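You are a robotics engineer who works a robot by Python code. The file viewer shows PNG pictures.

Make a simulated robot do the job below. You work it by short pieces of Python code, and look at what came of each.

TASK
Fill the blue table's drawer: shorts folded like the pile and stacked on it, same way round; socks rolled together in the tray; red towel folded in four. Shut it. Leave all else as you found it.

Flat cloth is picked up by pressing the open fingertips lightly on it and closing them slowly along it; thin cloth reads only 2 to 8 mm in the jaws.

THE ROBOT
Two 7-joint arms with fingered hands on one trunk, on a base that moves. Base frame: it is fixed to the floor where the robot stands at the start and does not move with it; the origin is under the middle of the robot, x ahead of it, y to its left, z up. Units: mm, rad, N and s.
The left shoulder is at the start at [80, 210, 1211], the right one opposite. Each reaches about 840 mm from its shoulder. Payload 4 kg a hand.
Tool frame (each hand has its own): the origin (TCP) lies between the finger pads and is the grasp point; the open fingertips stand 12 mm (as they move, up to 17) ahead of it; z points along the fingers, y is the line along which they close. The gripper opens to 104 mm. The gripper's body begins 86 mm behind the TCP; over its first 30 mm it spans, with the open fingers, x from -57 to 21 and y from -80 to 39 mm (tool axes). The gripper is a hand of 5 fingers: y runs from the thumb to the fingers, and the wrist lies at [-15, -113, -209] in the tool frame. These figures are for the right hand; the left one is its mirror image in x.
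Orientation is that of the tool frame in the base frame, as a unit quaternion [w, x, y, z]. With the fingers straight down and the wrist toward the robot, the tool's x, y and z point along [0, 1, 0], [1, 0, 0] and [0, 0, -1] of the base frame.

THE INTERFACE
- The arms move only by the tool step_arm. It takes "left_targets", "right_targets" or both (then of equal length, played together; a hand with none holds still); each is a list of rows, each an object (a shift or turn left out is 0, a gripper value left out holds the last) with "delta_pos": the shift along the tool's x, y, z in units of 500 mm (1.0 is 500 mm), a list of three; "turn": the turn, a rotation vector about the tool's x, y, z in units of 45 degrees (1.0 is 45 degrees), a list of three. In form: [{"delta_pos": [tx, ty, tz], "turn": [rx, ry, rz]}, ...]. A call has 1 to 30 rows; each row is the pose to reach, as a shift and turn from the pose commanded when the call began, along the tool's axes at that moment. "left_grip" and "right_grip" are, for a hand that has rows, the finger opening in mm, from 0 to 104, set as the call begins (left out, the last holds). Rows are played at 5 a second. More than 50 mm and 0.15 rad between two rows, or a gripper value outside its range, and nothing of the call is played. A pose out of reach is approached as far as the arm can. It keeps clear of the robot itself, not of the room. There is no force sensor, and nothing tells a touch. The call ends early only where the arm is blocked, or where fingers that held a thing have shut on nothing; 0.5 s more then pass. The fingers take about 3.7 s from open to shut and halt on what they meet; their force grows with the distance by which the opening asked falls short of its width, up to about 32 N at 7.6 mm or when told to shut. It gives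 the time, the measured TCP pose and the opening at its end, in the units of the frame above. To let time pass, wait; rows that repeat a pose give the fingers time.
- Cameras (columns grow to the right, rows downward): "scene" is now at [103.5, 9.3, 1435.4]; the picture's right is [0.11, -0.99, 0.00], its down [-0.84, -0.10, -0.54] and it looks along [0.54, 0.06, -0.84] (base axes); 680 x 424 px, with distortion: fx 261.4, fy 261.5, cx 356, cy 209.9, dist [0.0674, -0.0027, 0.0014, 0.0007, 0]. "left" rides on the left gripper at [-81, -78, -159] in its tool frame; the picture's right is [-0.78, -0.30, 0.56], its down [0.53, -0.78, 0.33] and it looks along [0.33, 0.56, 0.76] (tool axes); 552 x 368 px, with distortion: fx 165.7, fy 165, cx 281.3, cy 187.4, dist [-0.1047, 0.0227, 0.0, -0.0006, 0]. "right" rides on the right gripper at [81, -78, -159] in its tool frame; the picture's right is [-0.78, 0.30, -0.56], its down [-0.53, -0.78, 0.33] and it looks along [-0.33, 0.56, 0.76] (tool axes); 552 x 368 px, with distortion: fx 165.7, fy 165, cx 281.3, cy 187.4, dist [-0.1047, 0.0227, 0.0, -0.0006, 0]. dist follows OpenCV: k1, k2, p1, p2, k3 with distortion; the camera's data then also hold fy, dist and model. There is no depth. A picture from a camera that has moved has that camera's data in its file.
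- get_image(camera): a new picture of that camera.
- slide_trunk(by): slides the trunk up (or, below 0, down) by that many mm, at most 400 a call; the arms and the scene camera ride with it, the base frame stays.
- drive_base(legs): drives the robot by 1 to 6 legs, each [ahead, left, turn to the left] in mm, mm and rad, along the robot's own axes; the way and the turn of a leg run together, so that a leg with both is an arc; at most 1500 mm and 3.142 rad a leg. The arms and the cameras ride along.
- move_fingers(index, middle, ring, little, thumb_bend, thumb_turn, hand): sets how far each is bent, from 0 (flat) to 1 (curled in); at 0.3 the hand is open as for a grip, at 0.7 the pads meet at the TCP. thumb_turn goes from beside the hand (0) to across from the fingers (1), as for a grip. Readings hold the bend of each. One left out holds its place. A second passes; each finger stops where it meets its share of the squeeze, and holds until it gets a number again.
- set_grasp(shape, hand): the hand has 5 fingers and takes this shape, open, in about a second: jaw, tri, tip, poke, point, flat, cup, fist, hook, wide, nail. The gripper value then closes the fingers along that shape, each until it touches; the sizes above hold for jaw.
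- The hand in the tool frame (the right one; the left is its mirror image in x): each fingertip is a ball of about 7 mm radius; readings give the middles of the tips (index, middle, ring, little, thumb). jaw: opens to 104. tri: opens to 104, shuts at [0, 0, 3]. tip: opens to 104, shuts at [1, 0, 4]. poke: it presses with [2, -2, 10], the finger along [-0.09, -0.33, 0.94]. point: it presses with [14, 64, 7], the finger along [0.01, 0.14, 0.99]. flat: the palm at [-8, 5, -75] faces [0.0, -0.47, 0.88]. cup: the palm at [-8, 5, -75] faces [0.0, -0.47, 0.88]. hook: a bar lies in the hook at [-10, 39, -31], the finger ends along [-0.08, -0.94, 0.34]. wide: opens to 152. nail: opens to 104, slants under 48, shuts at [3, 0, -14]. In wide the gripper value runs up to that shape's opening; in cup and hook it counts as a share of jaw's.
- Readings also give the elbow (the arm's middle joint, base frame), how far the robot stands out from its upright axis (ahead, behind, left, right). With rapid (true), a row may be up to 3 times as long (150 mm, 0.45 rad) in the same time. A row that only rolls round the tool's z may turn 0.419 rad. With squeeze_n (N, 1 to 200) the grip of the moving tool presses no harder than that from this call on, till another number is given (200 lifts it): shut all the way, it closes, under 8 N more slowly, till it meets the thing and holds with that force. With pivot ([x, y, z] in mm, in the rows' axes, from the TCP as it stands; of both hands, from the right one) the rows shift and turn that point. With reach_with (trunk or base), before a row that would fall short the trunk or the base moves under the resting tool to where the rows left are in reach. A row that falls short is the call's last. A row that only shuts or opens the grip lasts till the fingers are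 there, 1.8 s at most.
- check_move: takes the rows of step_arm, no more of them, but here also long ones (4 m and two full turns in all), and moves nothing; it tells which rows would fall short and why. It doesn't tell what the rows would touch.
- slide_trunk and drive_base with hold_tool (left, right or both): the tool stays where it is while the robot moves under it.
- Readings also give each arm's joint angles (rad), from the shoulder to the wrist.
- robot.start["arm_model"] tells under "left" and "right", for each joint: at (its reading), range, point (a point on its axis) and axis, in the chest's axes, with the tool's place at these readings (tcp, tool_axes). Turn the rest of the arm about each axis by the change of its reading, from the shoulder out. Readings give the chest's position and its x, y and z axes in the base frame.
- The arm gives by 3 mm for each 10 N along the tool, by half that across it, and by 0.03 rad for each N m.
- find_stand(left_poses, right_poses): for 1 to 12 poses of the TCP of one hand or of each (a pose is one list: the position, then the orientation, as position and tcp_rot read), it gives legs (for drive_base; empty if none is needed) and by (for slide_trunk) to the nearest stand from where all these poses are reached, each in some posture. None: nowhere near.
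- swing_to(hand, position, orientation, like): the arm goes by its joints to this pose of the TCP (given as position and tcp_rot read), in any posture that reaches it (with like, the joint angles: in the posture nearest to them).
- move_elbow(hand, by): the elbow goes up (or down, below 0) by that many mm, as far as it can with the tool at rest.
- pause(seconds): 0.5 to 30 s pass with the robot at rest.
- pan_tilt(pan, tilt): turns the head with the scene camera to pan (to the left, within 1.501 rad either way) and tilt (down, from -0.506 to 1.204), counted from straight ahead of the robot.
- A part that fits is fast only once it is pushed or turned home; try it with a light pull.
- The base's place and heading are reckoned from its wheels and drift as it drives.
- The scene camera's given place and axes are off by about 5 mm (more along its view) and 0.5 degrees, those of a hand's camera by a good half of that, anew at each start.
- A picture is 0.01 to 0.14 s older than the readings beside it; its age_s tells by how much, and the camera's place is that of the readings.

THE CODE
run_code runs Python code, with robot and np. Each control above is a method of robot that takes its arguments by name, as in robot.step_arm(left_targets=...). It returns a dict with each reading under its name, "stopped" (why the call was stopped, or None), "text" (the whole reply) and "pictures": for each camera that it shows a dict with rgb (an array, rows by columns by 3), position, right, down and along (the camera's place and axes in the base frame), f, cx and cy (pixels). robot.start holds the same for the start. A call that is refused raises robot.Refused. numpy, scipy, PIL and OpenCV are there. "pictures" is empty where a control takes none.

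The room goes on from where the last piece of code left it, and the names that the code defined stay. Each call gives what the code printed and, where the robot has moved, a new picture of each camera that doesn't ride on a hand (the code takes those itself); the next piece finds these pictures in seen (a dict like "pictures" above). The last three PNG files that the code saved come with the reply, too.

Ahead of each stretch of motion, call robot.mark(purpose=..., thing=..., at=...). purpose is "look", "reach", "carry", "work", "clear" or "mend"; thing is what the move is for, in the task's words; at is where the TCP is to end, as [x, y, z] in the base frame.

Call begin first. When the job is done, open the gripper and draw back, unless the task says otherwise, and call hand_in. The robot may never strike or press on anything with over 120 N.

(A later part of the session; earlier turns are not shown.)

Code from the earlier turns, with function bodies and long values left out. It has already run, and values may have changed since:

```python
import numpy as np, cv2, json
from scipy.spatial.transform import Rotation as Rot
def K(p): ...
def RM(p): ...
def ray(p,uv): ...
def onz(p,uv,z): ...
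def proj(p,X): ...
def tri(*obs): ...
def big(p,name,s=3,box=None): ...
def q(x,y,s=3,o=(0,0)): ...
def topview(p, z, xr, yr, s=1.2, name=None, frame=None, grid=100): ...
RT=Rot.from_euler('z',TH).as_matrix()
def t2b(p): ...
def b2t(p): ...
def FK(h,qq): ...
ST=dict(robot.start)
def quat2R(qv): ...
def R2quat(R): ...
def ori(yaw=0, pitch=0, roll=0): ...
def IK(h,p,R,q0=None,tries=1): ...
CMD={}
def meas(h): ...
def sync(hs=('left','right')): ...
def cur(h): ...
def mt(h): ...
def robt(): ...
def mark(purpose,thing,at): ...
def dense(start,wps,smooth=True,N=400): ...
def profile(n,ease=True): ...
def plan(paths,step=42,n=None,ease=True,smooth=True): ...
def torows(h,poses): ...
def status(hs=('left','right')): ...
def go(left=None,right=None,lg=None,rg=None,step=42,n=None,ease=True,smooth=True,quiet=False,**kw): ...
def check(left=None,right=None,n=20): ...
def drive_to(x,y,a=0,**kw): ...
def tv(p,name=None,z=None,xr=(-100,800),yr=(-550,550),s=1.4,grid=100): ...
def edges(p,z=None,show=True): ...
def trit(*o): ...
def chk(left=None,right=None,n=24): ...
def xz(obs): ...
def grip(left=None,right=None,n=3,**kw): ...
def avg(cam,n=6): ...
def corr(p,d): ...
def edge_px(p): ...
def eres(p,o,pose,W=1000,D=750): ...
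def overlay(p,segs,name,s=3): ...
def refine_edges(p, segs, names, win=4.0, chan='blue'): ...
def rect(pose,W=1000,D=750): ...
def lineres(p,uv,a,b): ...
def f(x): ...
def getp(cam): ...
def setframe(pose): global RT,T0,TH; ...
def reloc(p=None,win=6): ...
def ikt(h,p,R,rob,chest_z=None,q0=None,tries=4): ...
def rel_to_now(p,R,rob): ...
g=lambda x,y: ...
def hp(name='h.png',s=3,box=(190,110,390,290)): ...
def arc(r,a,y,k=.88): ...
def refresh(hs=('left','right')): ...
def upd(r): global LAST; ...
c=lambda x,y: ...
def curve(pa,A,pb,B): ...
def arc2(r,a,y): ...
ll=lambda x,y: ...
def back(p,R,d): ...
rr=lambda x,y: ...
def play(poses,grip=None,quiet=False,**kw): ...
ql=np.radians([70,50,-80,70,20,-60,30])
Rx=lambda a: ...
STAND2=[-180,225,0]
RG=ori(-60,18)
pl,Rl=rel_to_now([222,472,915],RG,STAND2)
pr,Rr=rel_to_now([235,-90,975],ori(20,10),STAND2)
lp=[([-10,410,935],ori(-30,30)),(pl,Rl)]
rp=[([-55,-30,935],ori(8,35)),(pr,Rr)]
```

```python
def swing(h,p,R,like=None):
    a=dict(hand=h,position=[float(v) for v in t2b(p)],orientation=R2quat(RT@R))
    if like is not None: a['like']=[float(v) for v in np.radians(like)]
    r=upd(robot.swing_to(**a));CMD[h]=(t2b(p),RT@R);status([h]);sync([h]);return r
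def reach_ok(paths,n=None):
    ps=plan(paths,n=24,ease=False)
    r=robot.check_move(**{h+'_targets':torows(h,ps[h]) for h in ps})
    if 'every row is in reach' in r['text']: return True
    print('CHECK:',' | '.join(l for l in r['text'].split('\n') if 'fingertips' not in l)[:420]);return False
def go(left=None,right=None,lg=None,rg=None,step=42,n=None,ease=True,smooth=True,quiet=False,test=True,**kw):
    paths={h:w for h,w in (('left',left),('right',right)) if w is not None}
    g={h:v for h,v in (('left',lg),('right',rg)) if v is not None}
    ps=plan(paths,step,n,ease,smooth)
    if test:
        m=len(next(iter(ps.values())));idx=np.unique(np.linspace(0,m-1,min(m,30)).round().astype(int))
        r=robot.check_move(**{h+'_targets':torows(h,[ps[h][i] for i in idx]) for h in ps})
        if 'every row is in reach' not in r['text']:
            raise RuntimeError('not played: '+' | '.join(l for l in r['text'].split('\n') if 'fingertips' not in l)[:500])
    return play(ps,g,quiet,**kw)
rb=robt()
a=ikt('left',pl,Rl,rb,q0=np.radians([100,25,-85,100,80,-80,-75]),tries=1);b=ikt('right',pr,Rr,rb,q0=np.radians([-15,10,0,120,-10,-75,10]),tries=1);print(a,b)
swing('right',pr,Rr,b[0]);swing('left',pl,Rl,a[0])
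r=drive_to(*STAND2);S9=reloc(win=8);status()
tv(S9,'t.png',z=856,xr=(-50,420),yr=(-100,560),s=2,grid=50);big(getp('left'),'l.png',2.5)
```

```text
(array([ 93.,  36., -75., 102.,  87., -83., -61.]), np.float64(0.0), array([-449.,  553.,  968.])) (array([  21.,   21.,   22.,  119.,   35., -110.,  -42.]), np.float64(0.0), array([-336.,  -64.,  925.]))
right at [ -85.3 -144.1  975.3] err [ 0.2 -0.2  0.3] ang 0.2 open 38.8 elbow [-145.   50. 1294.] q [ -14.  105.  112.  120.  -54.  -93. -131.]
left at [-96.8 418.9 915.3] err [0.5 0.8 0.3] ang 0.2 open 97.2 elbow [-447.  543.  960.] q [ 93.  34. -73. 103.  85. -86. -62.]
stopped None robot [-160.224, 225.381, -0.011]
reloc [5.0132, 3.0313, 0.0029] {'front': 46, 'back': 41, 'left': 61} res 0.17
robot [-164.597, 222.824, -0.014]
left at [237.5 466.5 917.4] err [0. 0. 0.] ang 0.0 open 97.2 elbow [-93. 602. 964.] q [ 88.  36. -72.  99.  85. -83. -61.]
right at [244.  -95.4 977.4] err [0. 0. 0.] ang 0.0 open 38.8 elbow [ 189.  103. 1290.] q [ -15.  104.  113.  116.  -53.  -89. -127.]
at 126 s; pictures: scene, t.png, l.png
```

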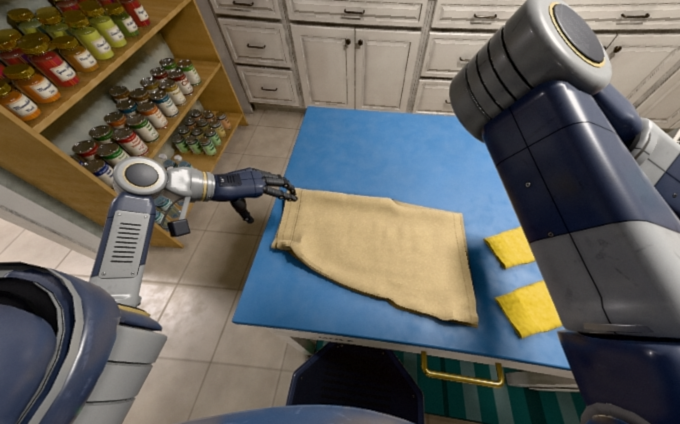

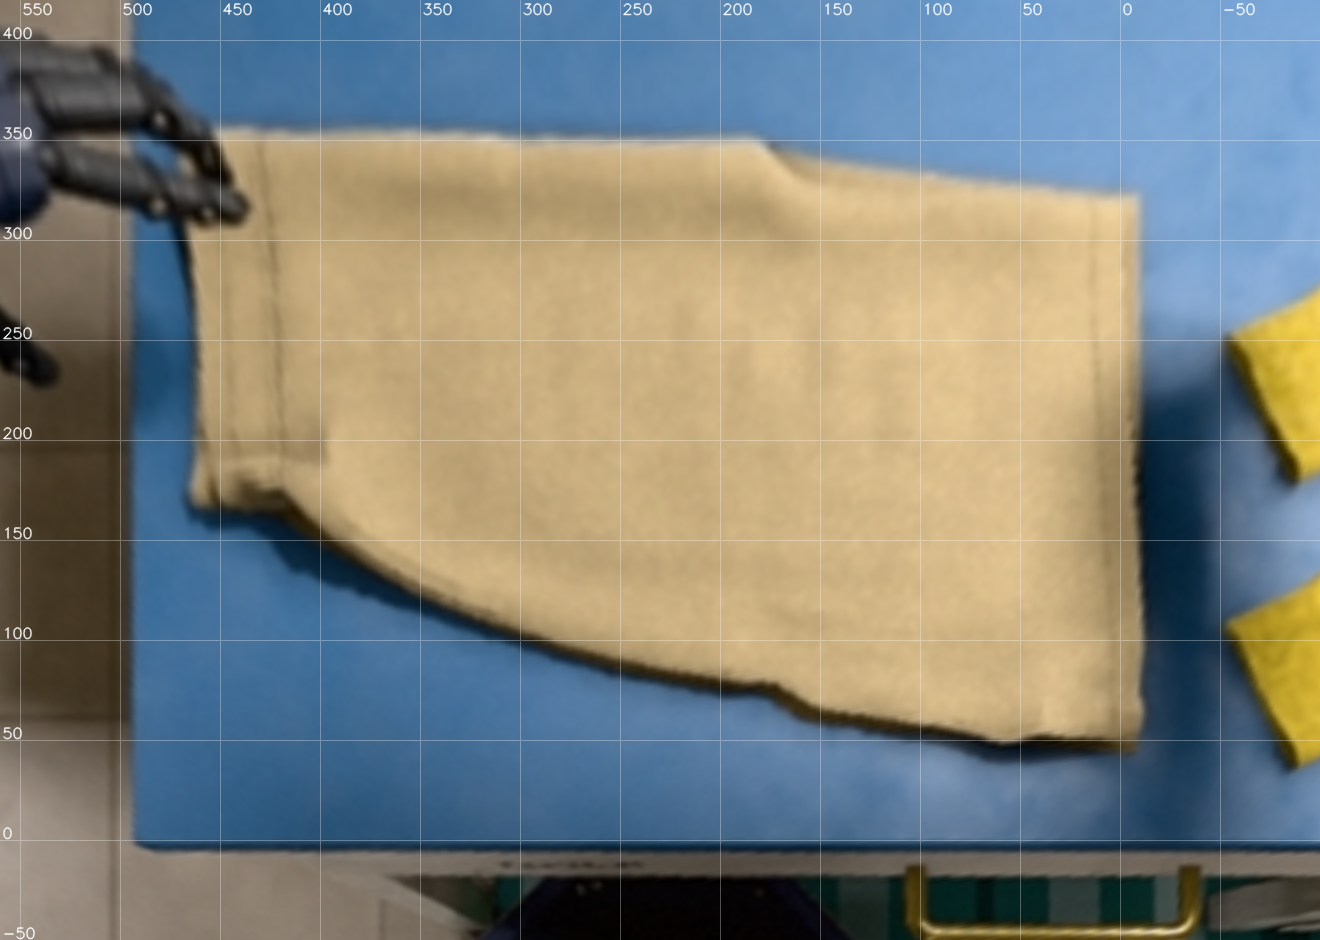

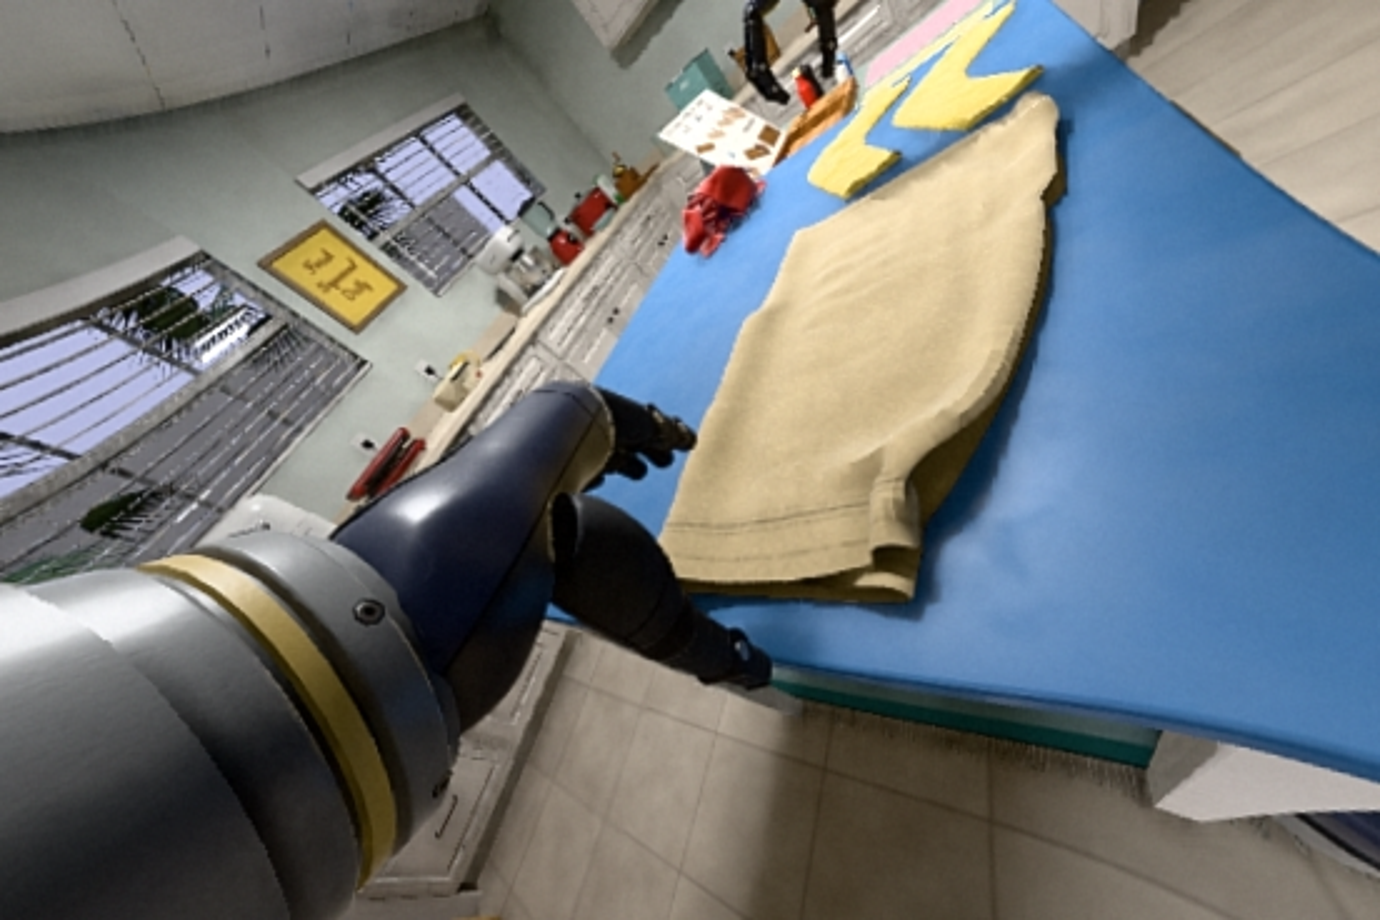

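```python
rb=robt()
for p,R in (([330,-170,985],ori(0,20)),([360,-120,985],ori(0,25))):
    print(ikt('right',p,R,rb,q0=np.radians([15,25,0,100,0,-70,0]),tries=1))
b=ikt('right',[345,-150,985],ori(0,25),rb,q0=np.radians([15,25,0,100,0,-70,0]),tries=1)
mark('clear','shorts',[345,-150,985])
swing('right',[345,-150,985],ori(0,25),b[0])
```

```text
(array([ 31.,  23.,   9., 108.,  30., -84., -31.]), np.float64(0.0), array([ -3., -39., 930.]))
(array([ 25.,  18.,   5., 110.,  27., -73., -25.]), np.float64(0.0), array([-20., -20., 923.]))
right at [ 344.7 -150.1  985.1] err [-0.3 -0.1  0.1] ang 0.4 open 38.8 elbow [ 124.  116. 1023.] q [-22.  52.  82. 106.   4. -86. -70.]
at 130 s; pictures: scene
```

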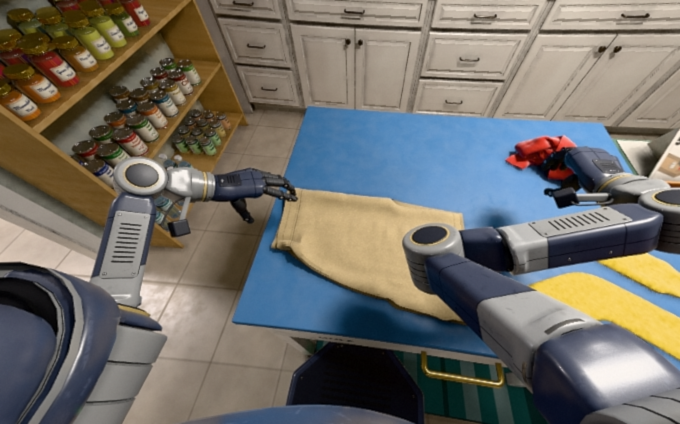

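```python
upd(robot.move_elbow(hand='right',by=-100));sync(['right']);status(['right'])
mark('reach','shorts',[222,474,840])
go(left=[([224,474,870],RG),([222,474,842],RG)],lg=104,step=20)
print(ST['left_fingertips']);hp(s=3,box=(150,80,420,320))
```

```text
right at [ 344.9 -150.7  984.9] err [0. 0. 0.] ang 0.0 open 38.8 elbow [ 19.  10. 930.] q [  6.  24.  34. 106.  25. -78. -38.]
left at [226.1 474.1 839.9] err [ 4.1  0.1 -2.1] ang 0.4 open 97.2 elbow [-117.  561.  942.] q [ 97.  27. -79.  92.  79. -82. -76.]
[[-5.3, 58.4, 2.6], [10.7, 59.5, 4.0], [27.8, 60.5, 0.5], [42.5, 56.2, -19.0], [0.1, -59.4, 0.9]]
at 136 s; pictures: scene, h.png
```

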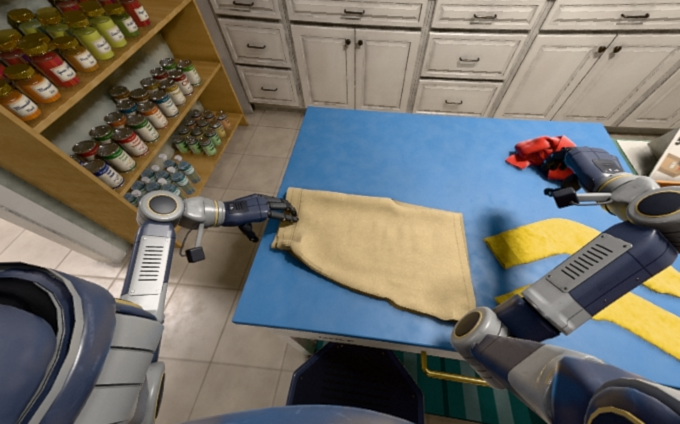

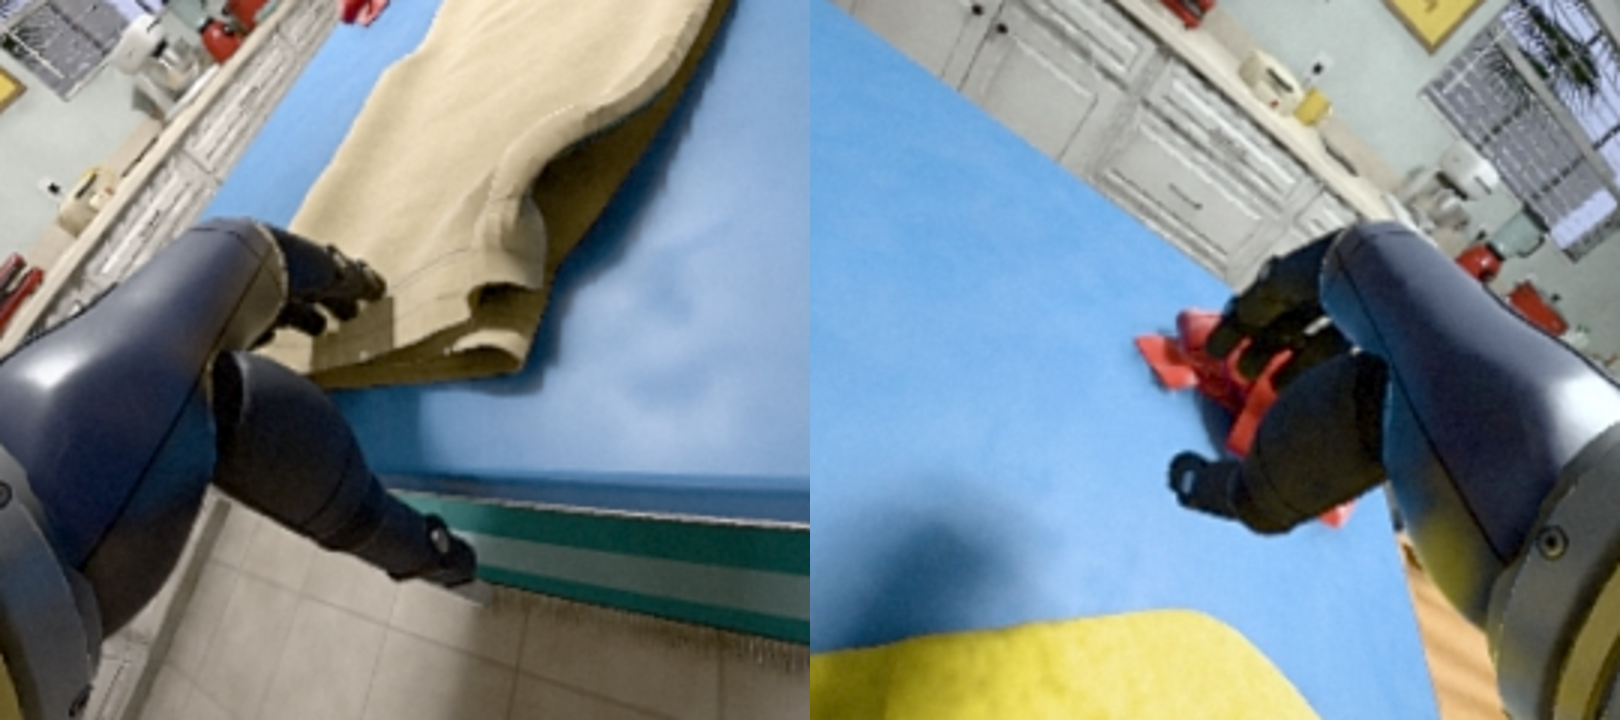

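```python
sync(['left']);p,R=cur('left')
mark('work','shorts',[226,548,838])
go(left=[(p+[0,0,-3],None)],n=1)
go(left=[(p+[0,25,-3],None)],step=9)
print(ST['left_fingertips']);big(getp('left'),'l.png',4,(220,40,460,280));tv(getp('scene'),'t.png',z=856,xr=(-50,420),yr=(-100,560),s=1.6,grid=50)
```

```text
left at [225.7 473.6 837.6] err [-0.5 -0.4  0.7] ang 0.2 open 97.8 elbow [-117.  559.  941.] q [ 98.  26. -80.  92.  79. -82. -76.]
left at [225.7 498.8 837.9] err [-0.4 -0.2  1. ] ang 0.1 open 95.0 elbow [-114.  573.  948.] q [ 96.  29. -77.  88.  82. -84. -78.]
[[-6.2, 59.1, 3.0], [10.7, 59.5, 4.0], [27.8, 60.5, 0.5], [42.5, 56.2, -19.0], [0.1, -59.4, 0.9]]
at 138 s; pictures: scene, l.png, t.png
```

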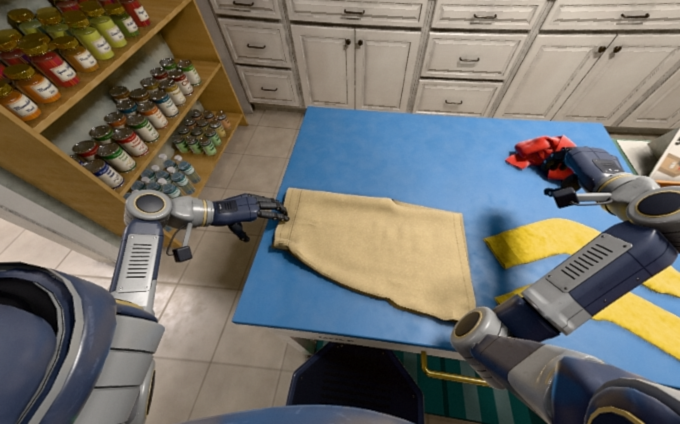

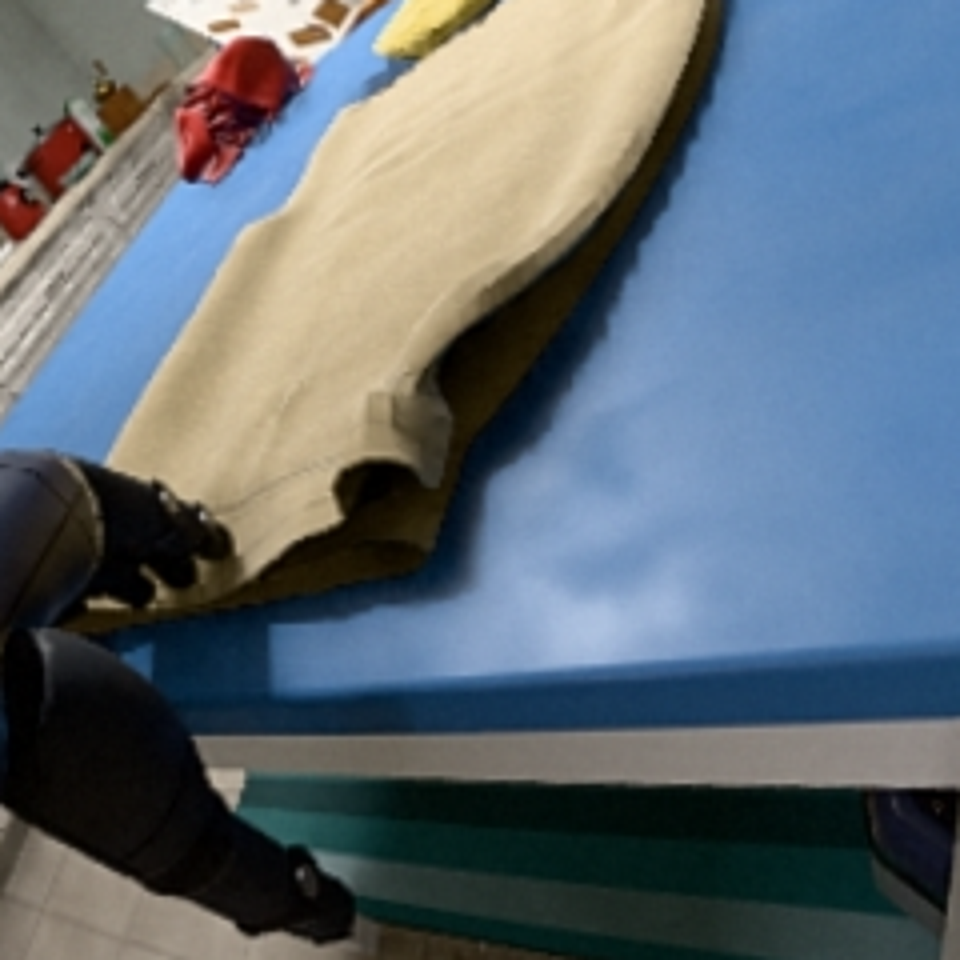

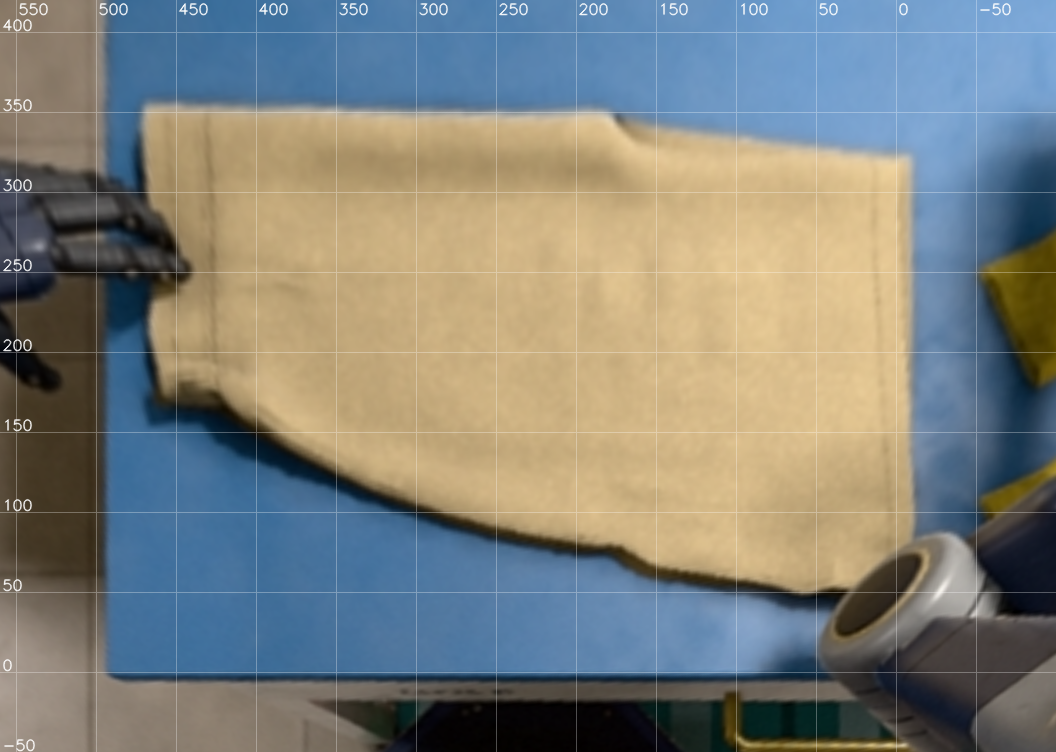

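```python
mark('mend','shorts',[226,545,834])
go(left=[([226,494,850],None),([226,474,850],None),([226,472,833.5],None)],step=16)
go(left=[([226,492,833.5],None)],step=7)
print(ST['left_fingertips']);big(getp('left'),'l.png',4,(220,40,460,280));tv(getp('scene'),'t.png',z=856,xr=(-50,420),yr=(-100,560),s=1.6,grid=50)
```

```text
left at [225.6 471.6 835.7] err [-0.4 -0.4  2.2] ang 0.3 open 94.8 elbow [-117.  557.  941.] q [ 98.  26. -80.  92.  79. -82. -76.]
left at [226.3 489.4 836.8] err [ 0.3 -2.6  3.3] ang 0.6 open 93.8 elbow [-115.  569.  946.] q [ 96.  29. -78.  89.  82. -83. -78.]
[[-5.0, 54.8, 3.5], [11.2, 58.6, 4.3], [27.8, 60.5, 0.5], [42.5, 56.2, -19.0], [0.1, -59.4, 0.9]]
at 141 s; pictures: scene, l.png, t.png
```

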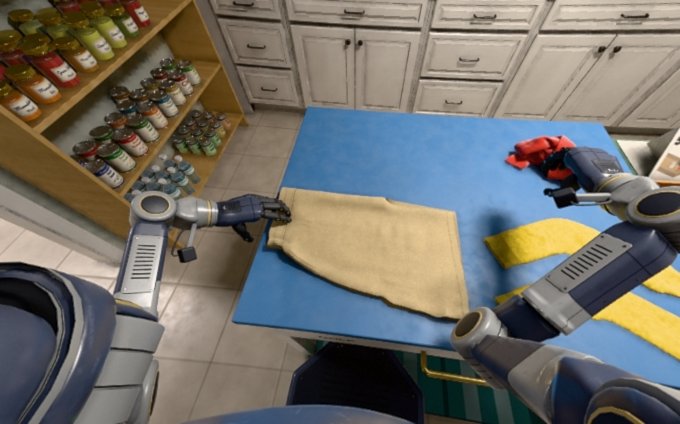

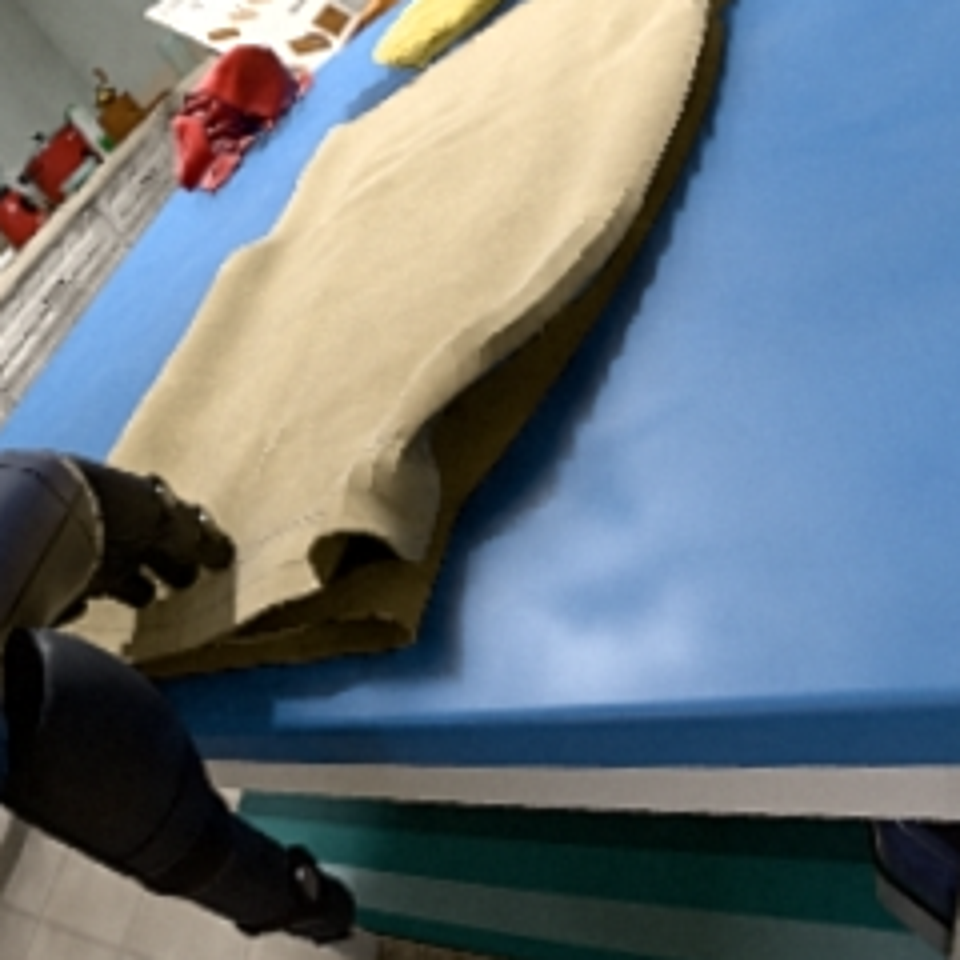

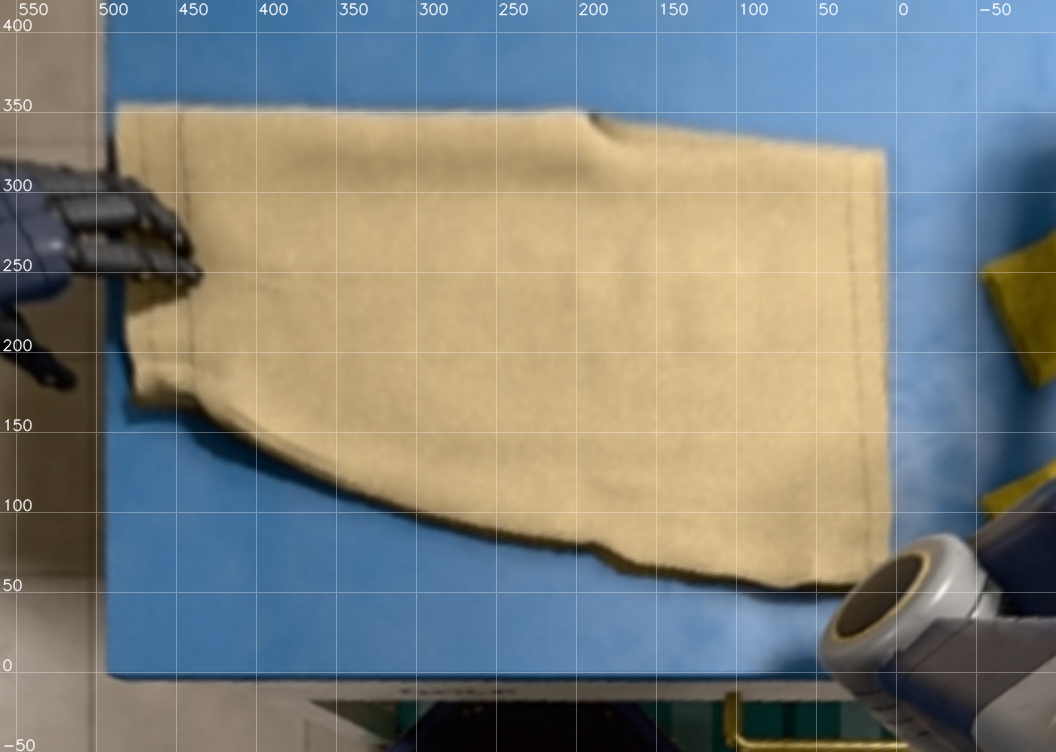

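```python
mark('work','shorts',[226,546,834])
go(left=[([226,546,833.5],None)],step=12)
print(ST['left_fingertips']);big(getp('left'),'l.png',4,(220,40,460,280));tv(getp('scene'),'t.png',z=850,xr=(-50,420),yr=(-100,600),s=1.6,grid=50)
```

```text
left at [226.1 543.1 837.7] err [ 0.1 -2.9  4.2] ang 0.7 open 94.5 elbow [-107.  596.  961.] q [ 93.  34. -72.  81.  87. -86. -83.]
[[-5.4, 54.0, 4.0], [11.2, 58.6, 4.3], [27.8, 60.5, 0.5], [42.5, 56.2, -19.0], [0.1, -59.4, 0.9]]
at 143 s; pictures: scene, l.png, t.png
```

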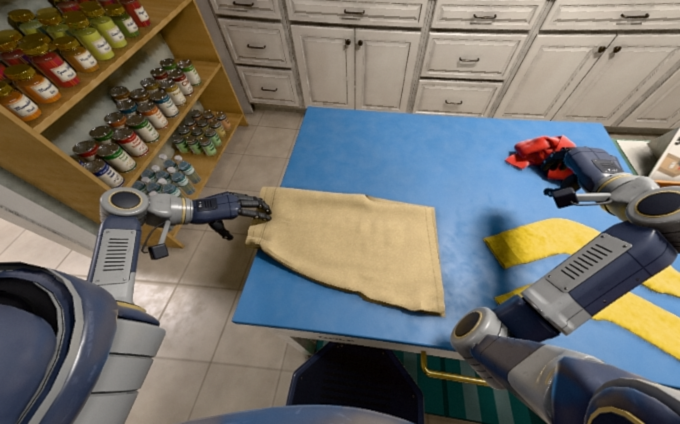

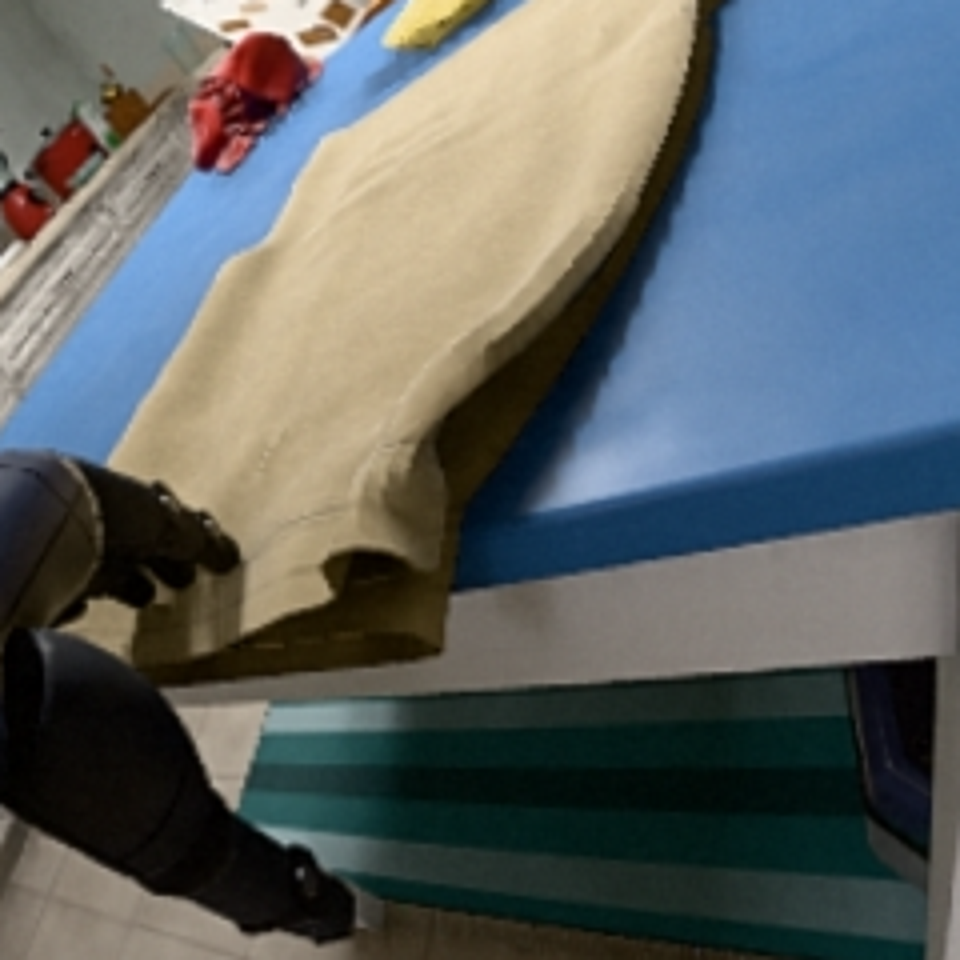

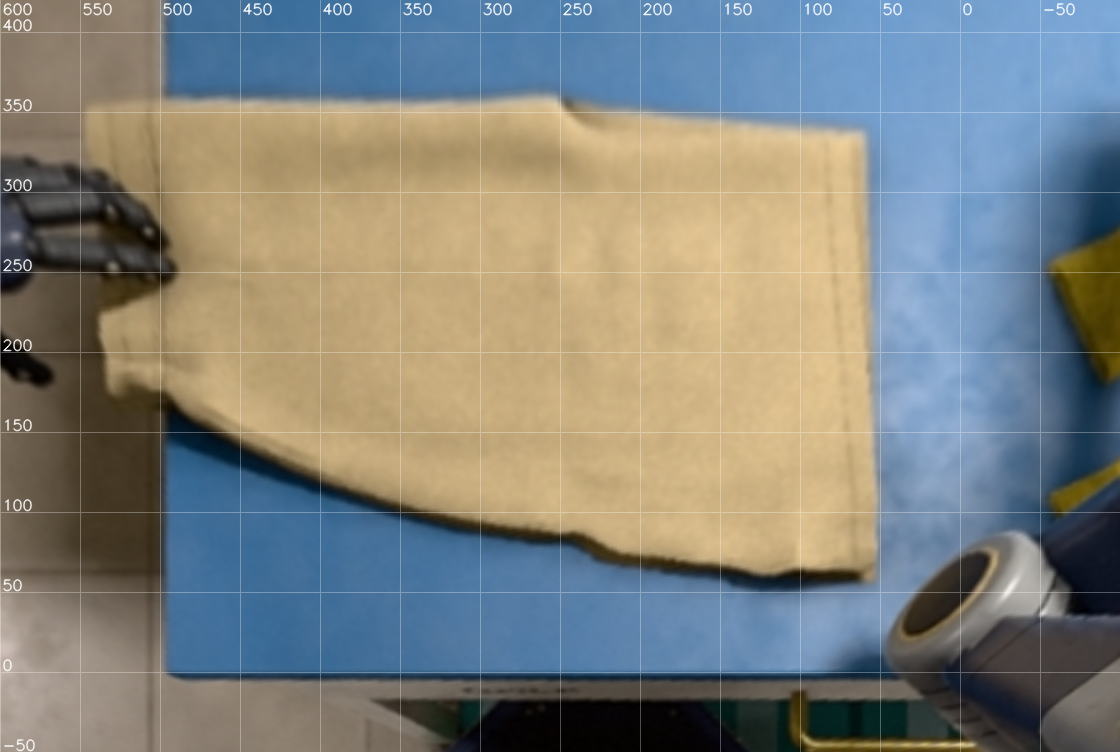

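```python
mark('reach','shorts',[252,507,861])
RW=ori(-60,56)
go(left=[([236,530,851],ori(-60,36)),([252,507,861],RW)],lg=60,step=30)
big(getp('left'),'h0.png',5,(210,120,400,290))
grip(left=0,n=11)
big(getp('left'),'h.png',5,(210,120,400,290))
```

```text
left at [251.9 506.6 861.8] err [-0.1 -0.4  0.8] ang 0.4 open 59.5 elbow [-86. 565. 942.] q [  85.   28.  -62.   58.  116.  -94. -105.]
left at [251.8 506.5 861.7] err [-0.2 -0.5  0.7] ang 0.5 open 0.0 elbow [-86. 565. 942.] q [  85.   28.  -62.   58.  116.  -94. -105.]
at 150 s; pictures: scene, h0.png, h.png
```

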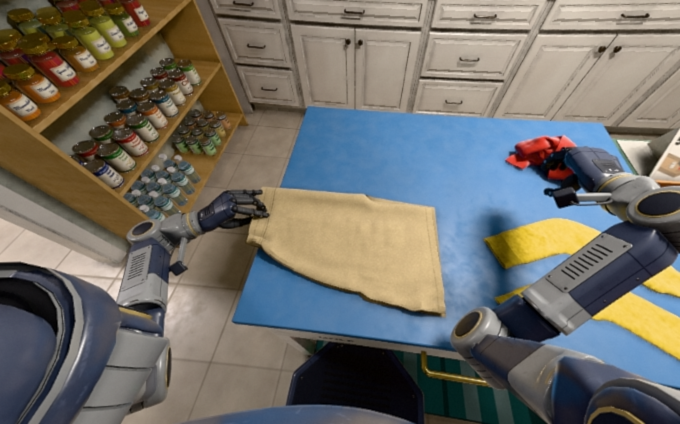

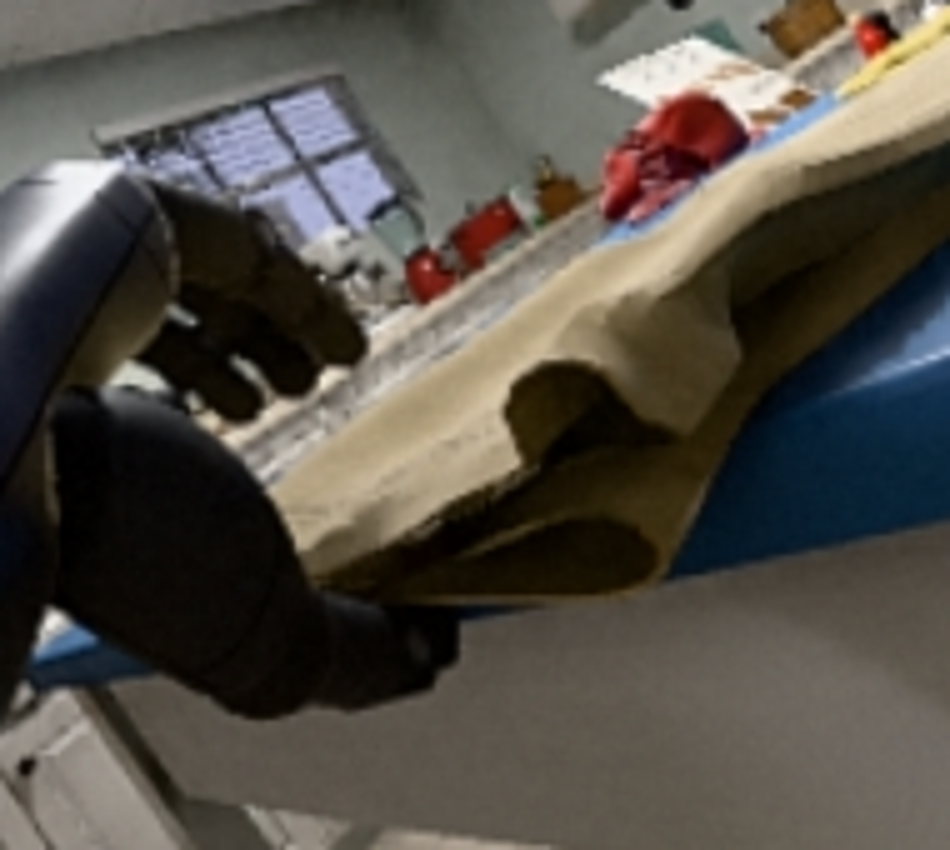

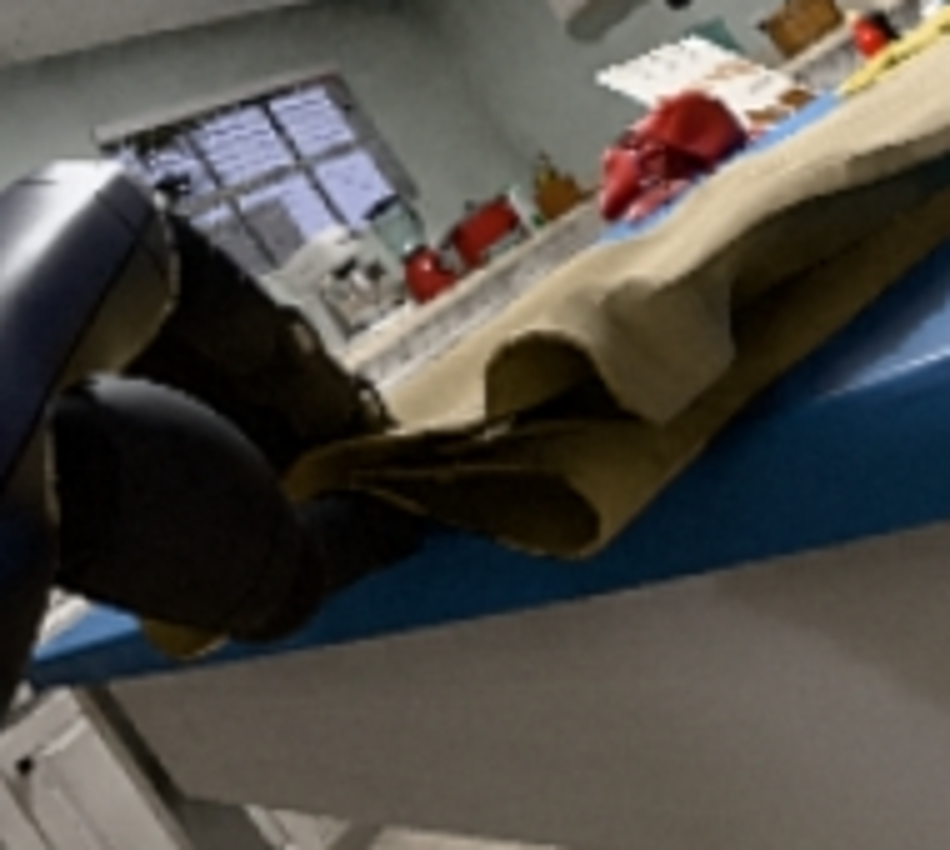

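```python
YF=262
def arc3(a,r=234): return [252,YF+r*np.cos(np.radians(a)),855+r*np.sin(np.radians(a))]
mark('work','shorts',[252,40,882])
go(left=[([252,497,905],Rx(8)@RW),(arc3(35),Rx(20)@RW),(arc3(65),Rx(38)@RW),(arc3(95,232),Rx(55)@RW)],right=[([290,-290,985],ori(-10,25))],step=36)
big(getp('scene'),'s.png',2.5)
```

```text
left at [ 253.   241.4 1085.5] err [ 1.  -0.4 -0.6] ang 0.2 open 0.0 elbow [ 145.  599. 1105.] q [ 33.  71. -64. 118.  62. -81.  -6.]
right at [ 290.2 -289.9  983.9] err [ 0.2  0.1 -1.1] ang 0.4 open 38.8 elbow [ 49. -35. 946.] q [ 23.  31.  39.  98.  28. -84. -49.]
at 154 s; pictures: scene, s.png
```

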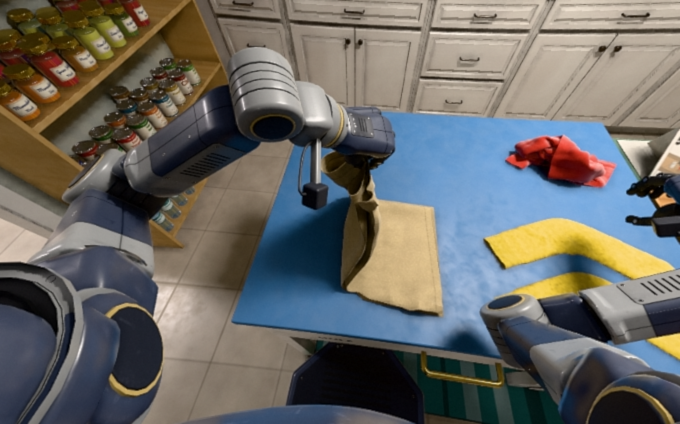

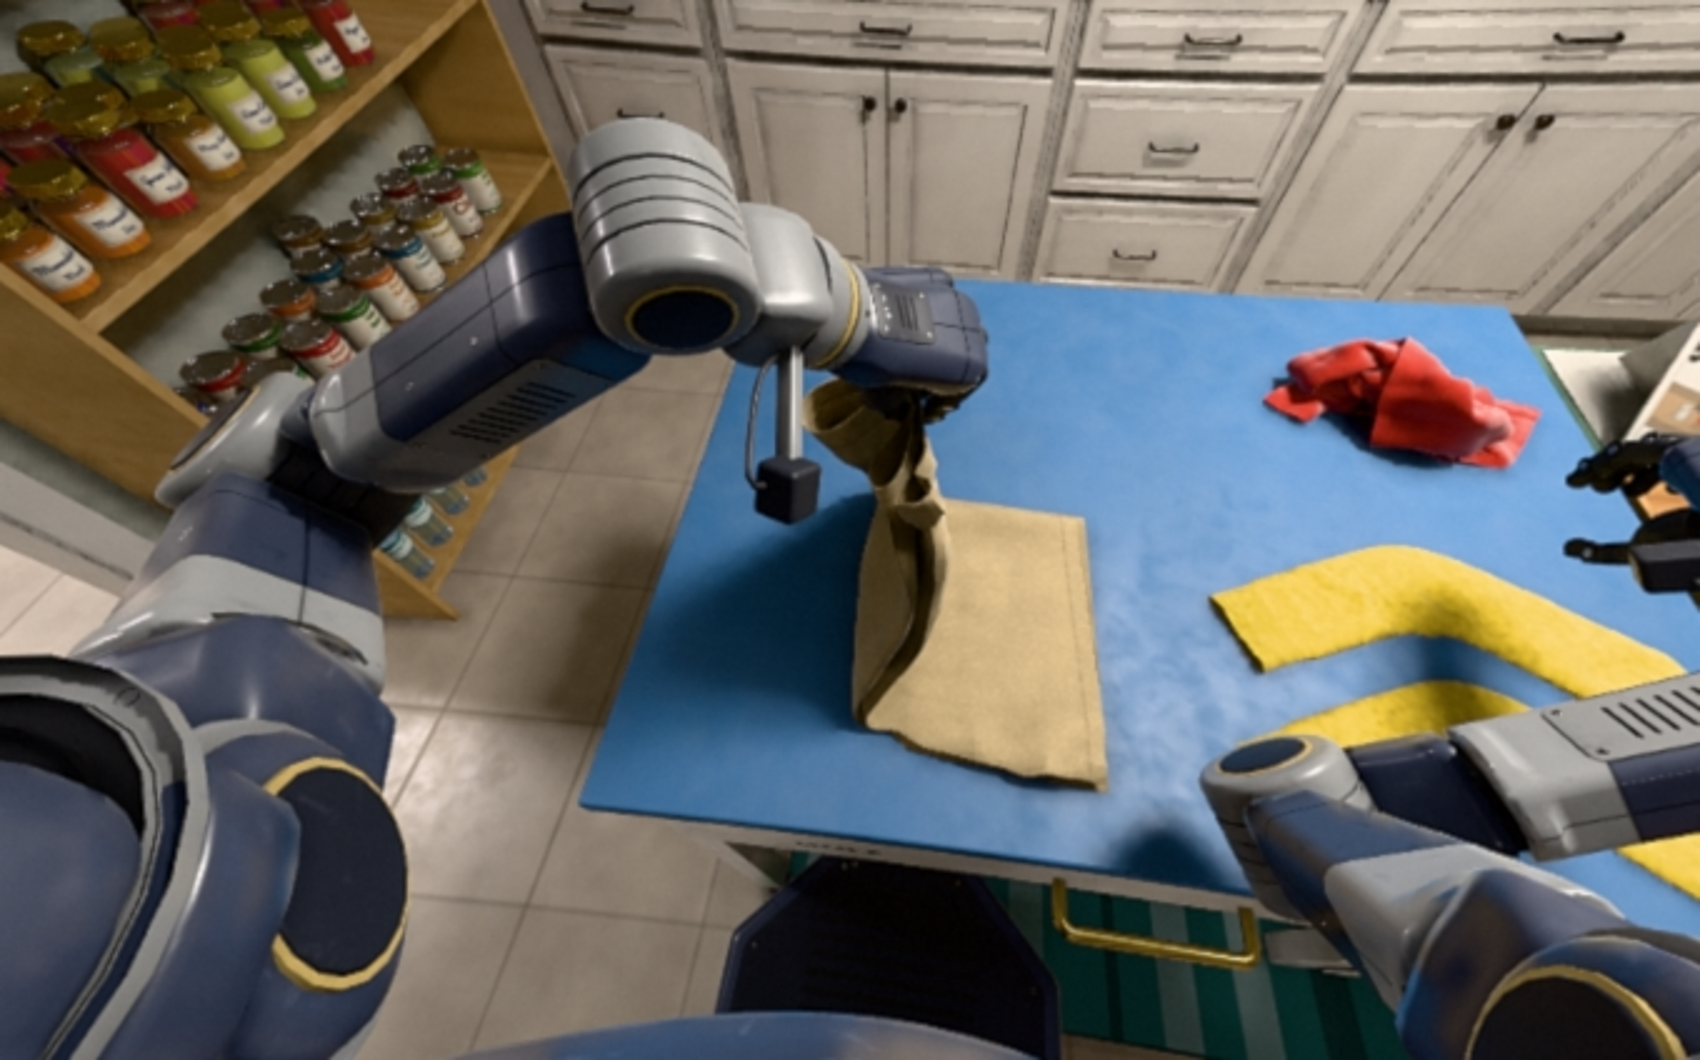

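```python
go(left=[(arc3(120,232),Rx(72)@RW),(arc3(148,228),Rx(92)@RW),([252,50,905],Rx(108)@RW)],step=32)
S9=getp('scene');big(S9,'c.png',5,(260,130,520,350));big(getp('left'),'l.png',3);big(getp('right'),'r.png',2)
```

```text
left at [251.8  50.7 904.6] err [-0.2  0.7 -0.4] ang 0.4 open 0.0 elbow [ 156.  260. 1143.] q [-39.  77. -91.  43.  52. -91. -10.]
at 158 s; pictures: scene, c.png, l.png, r.png
```

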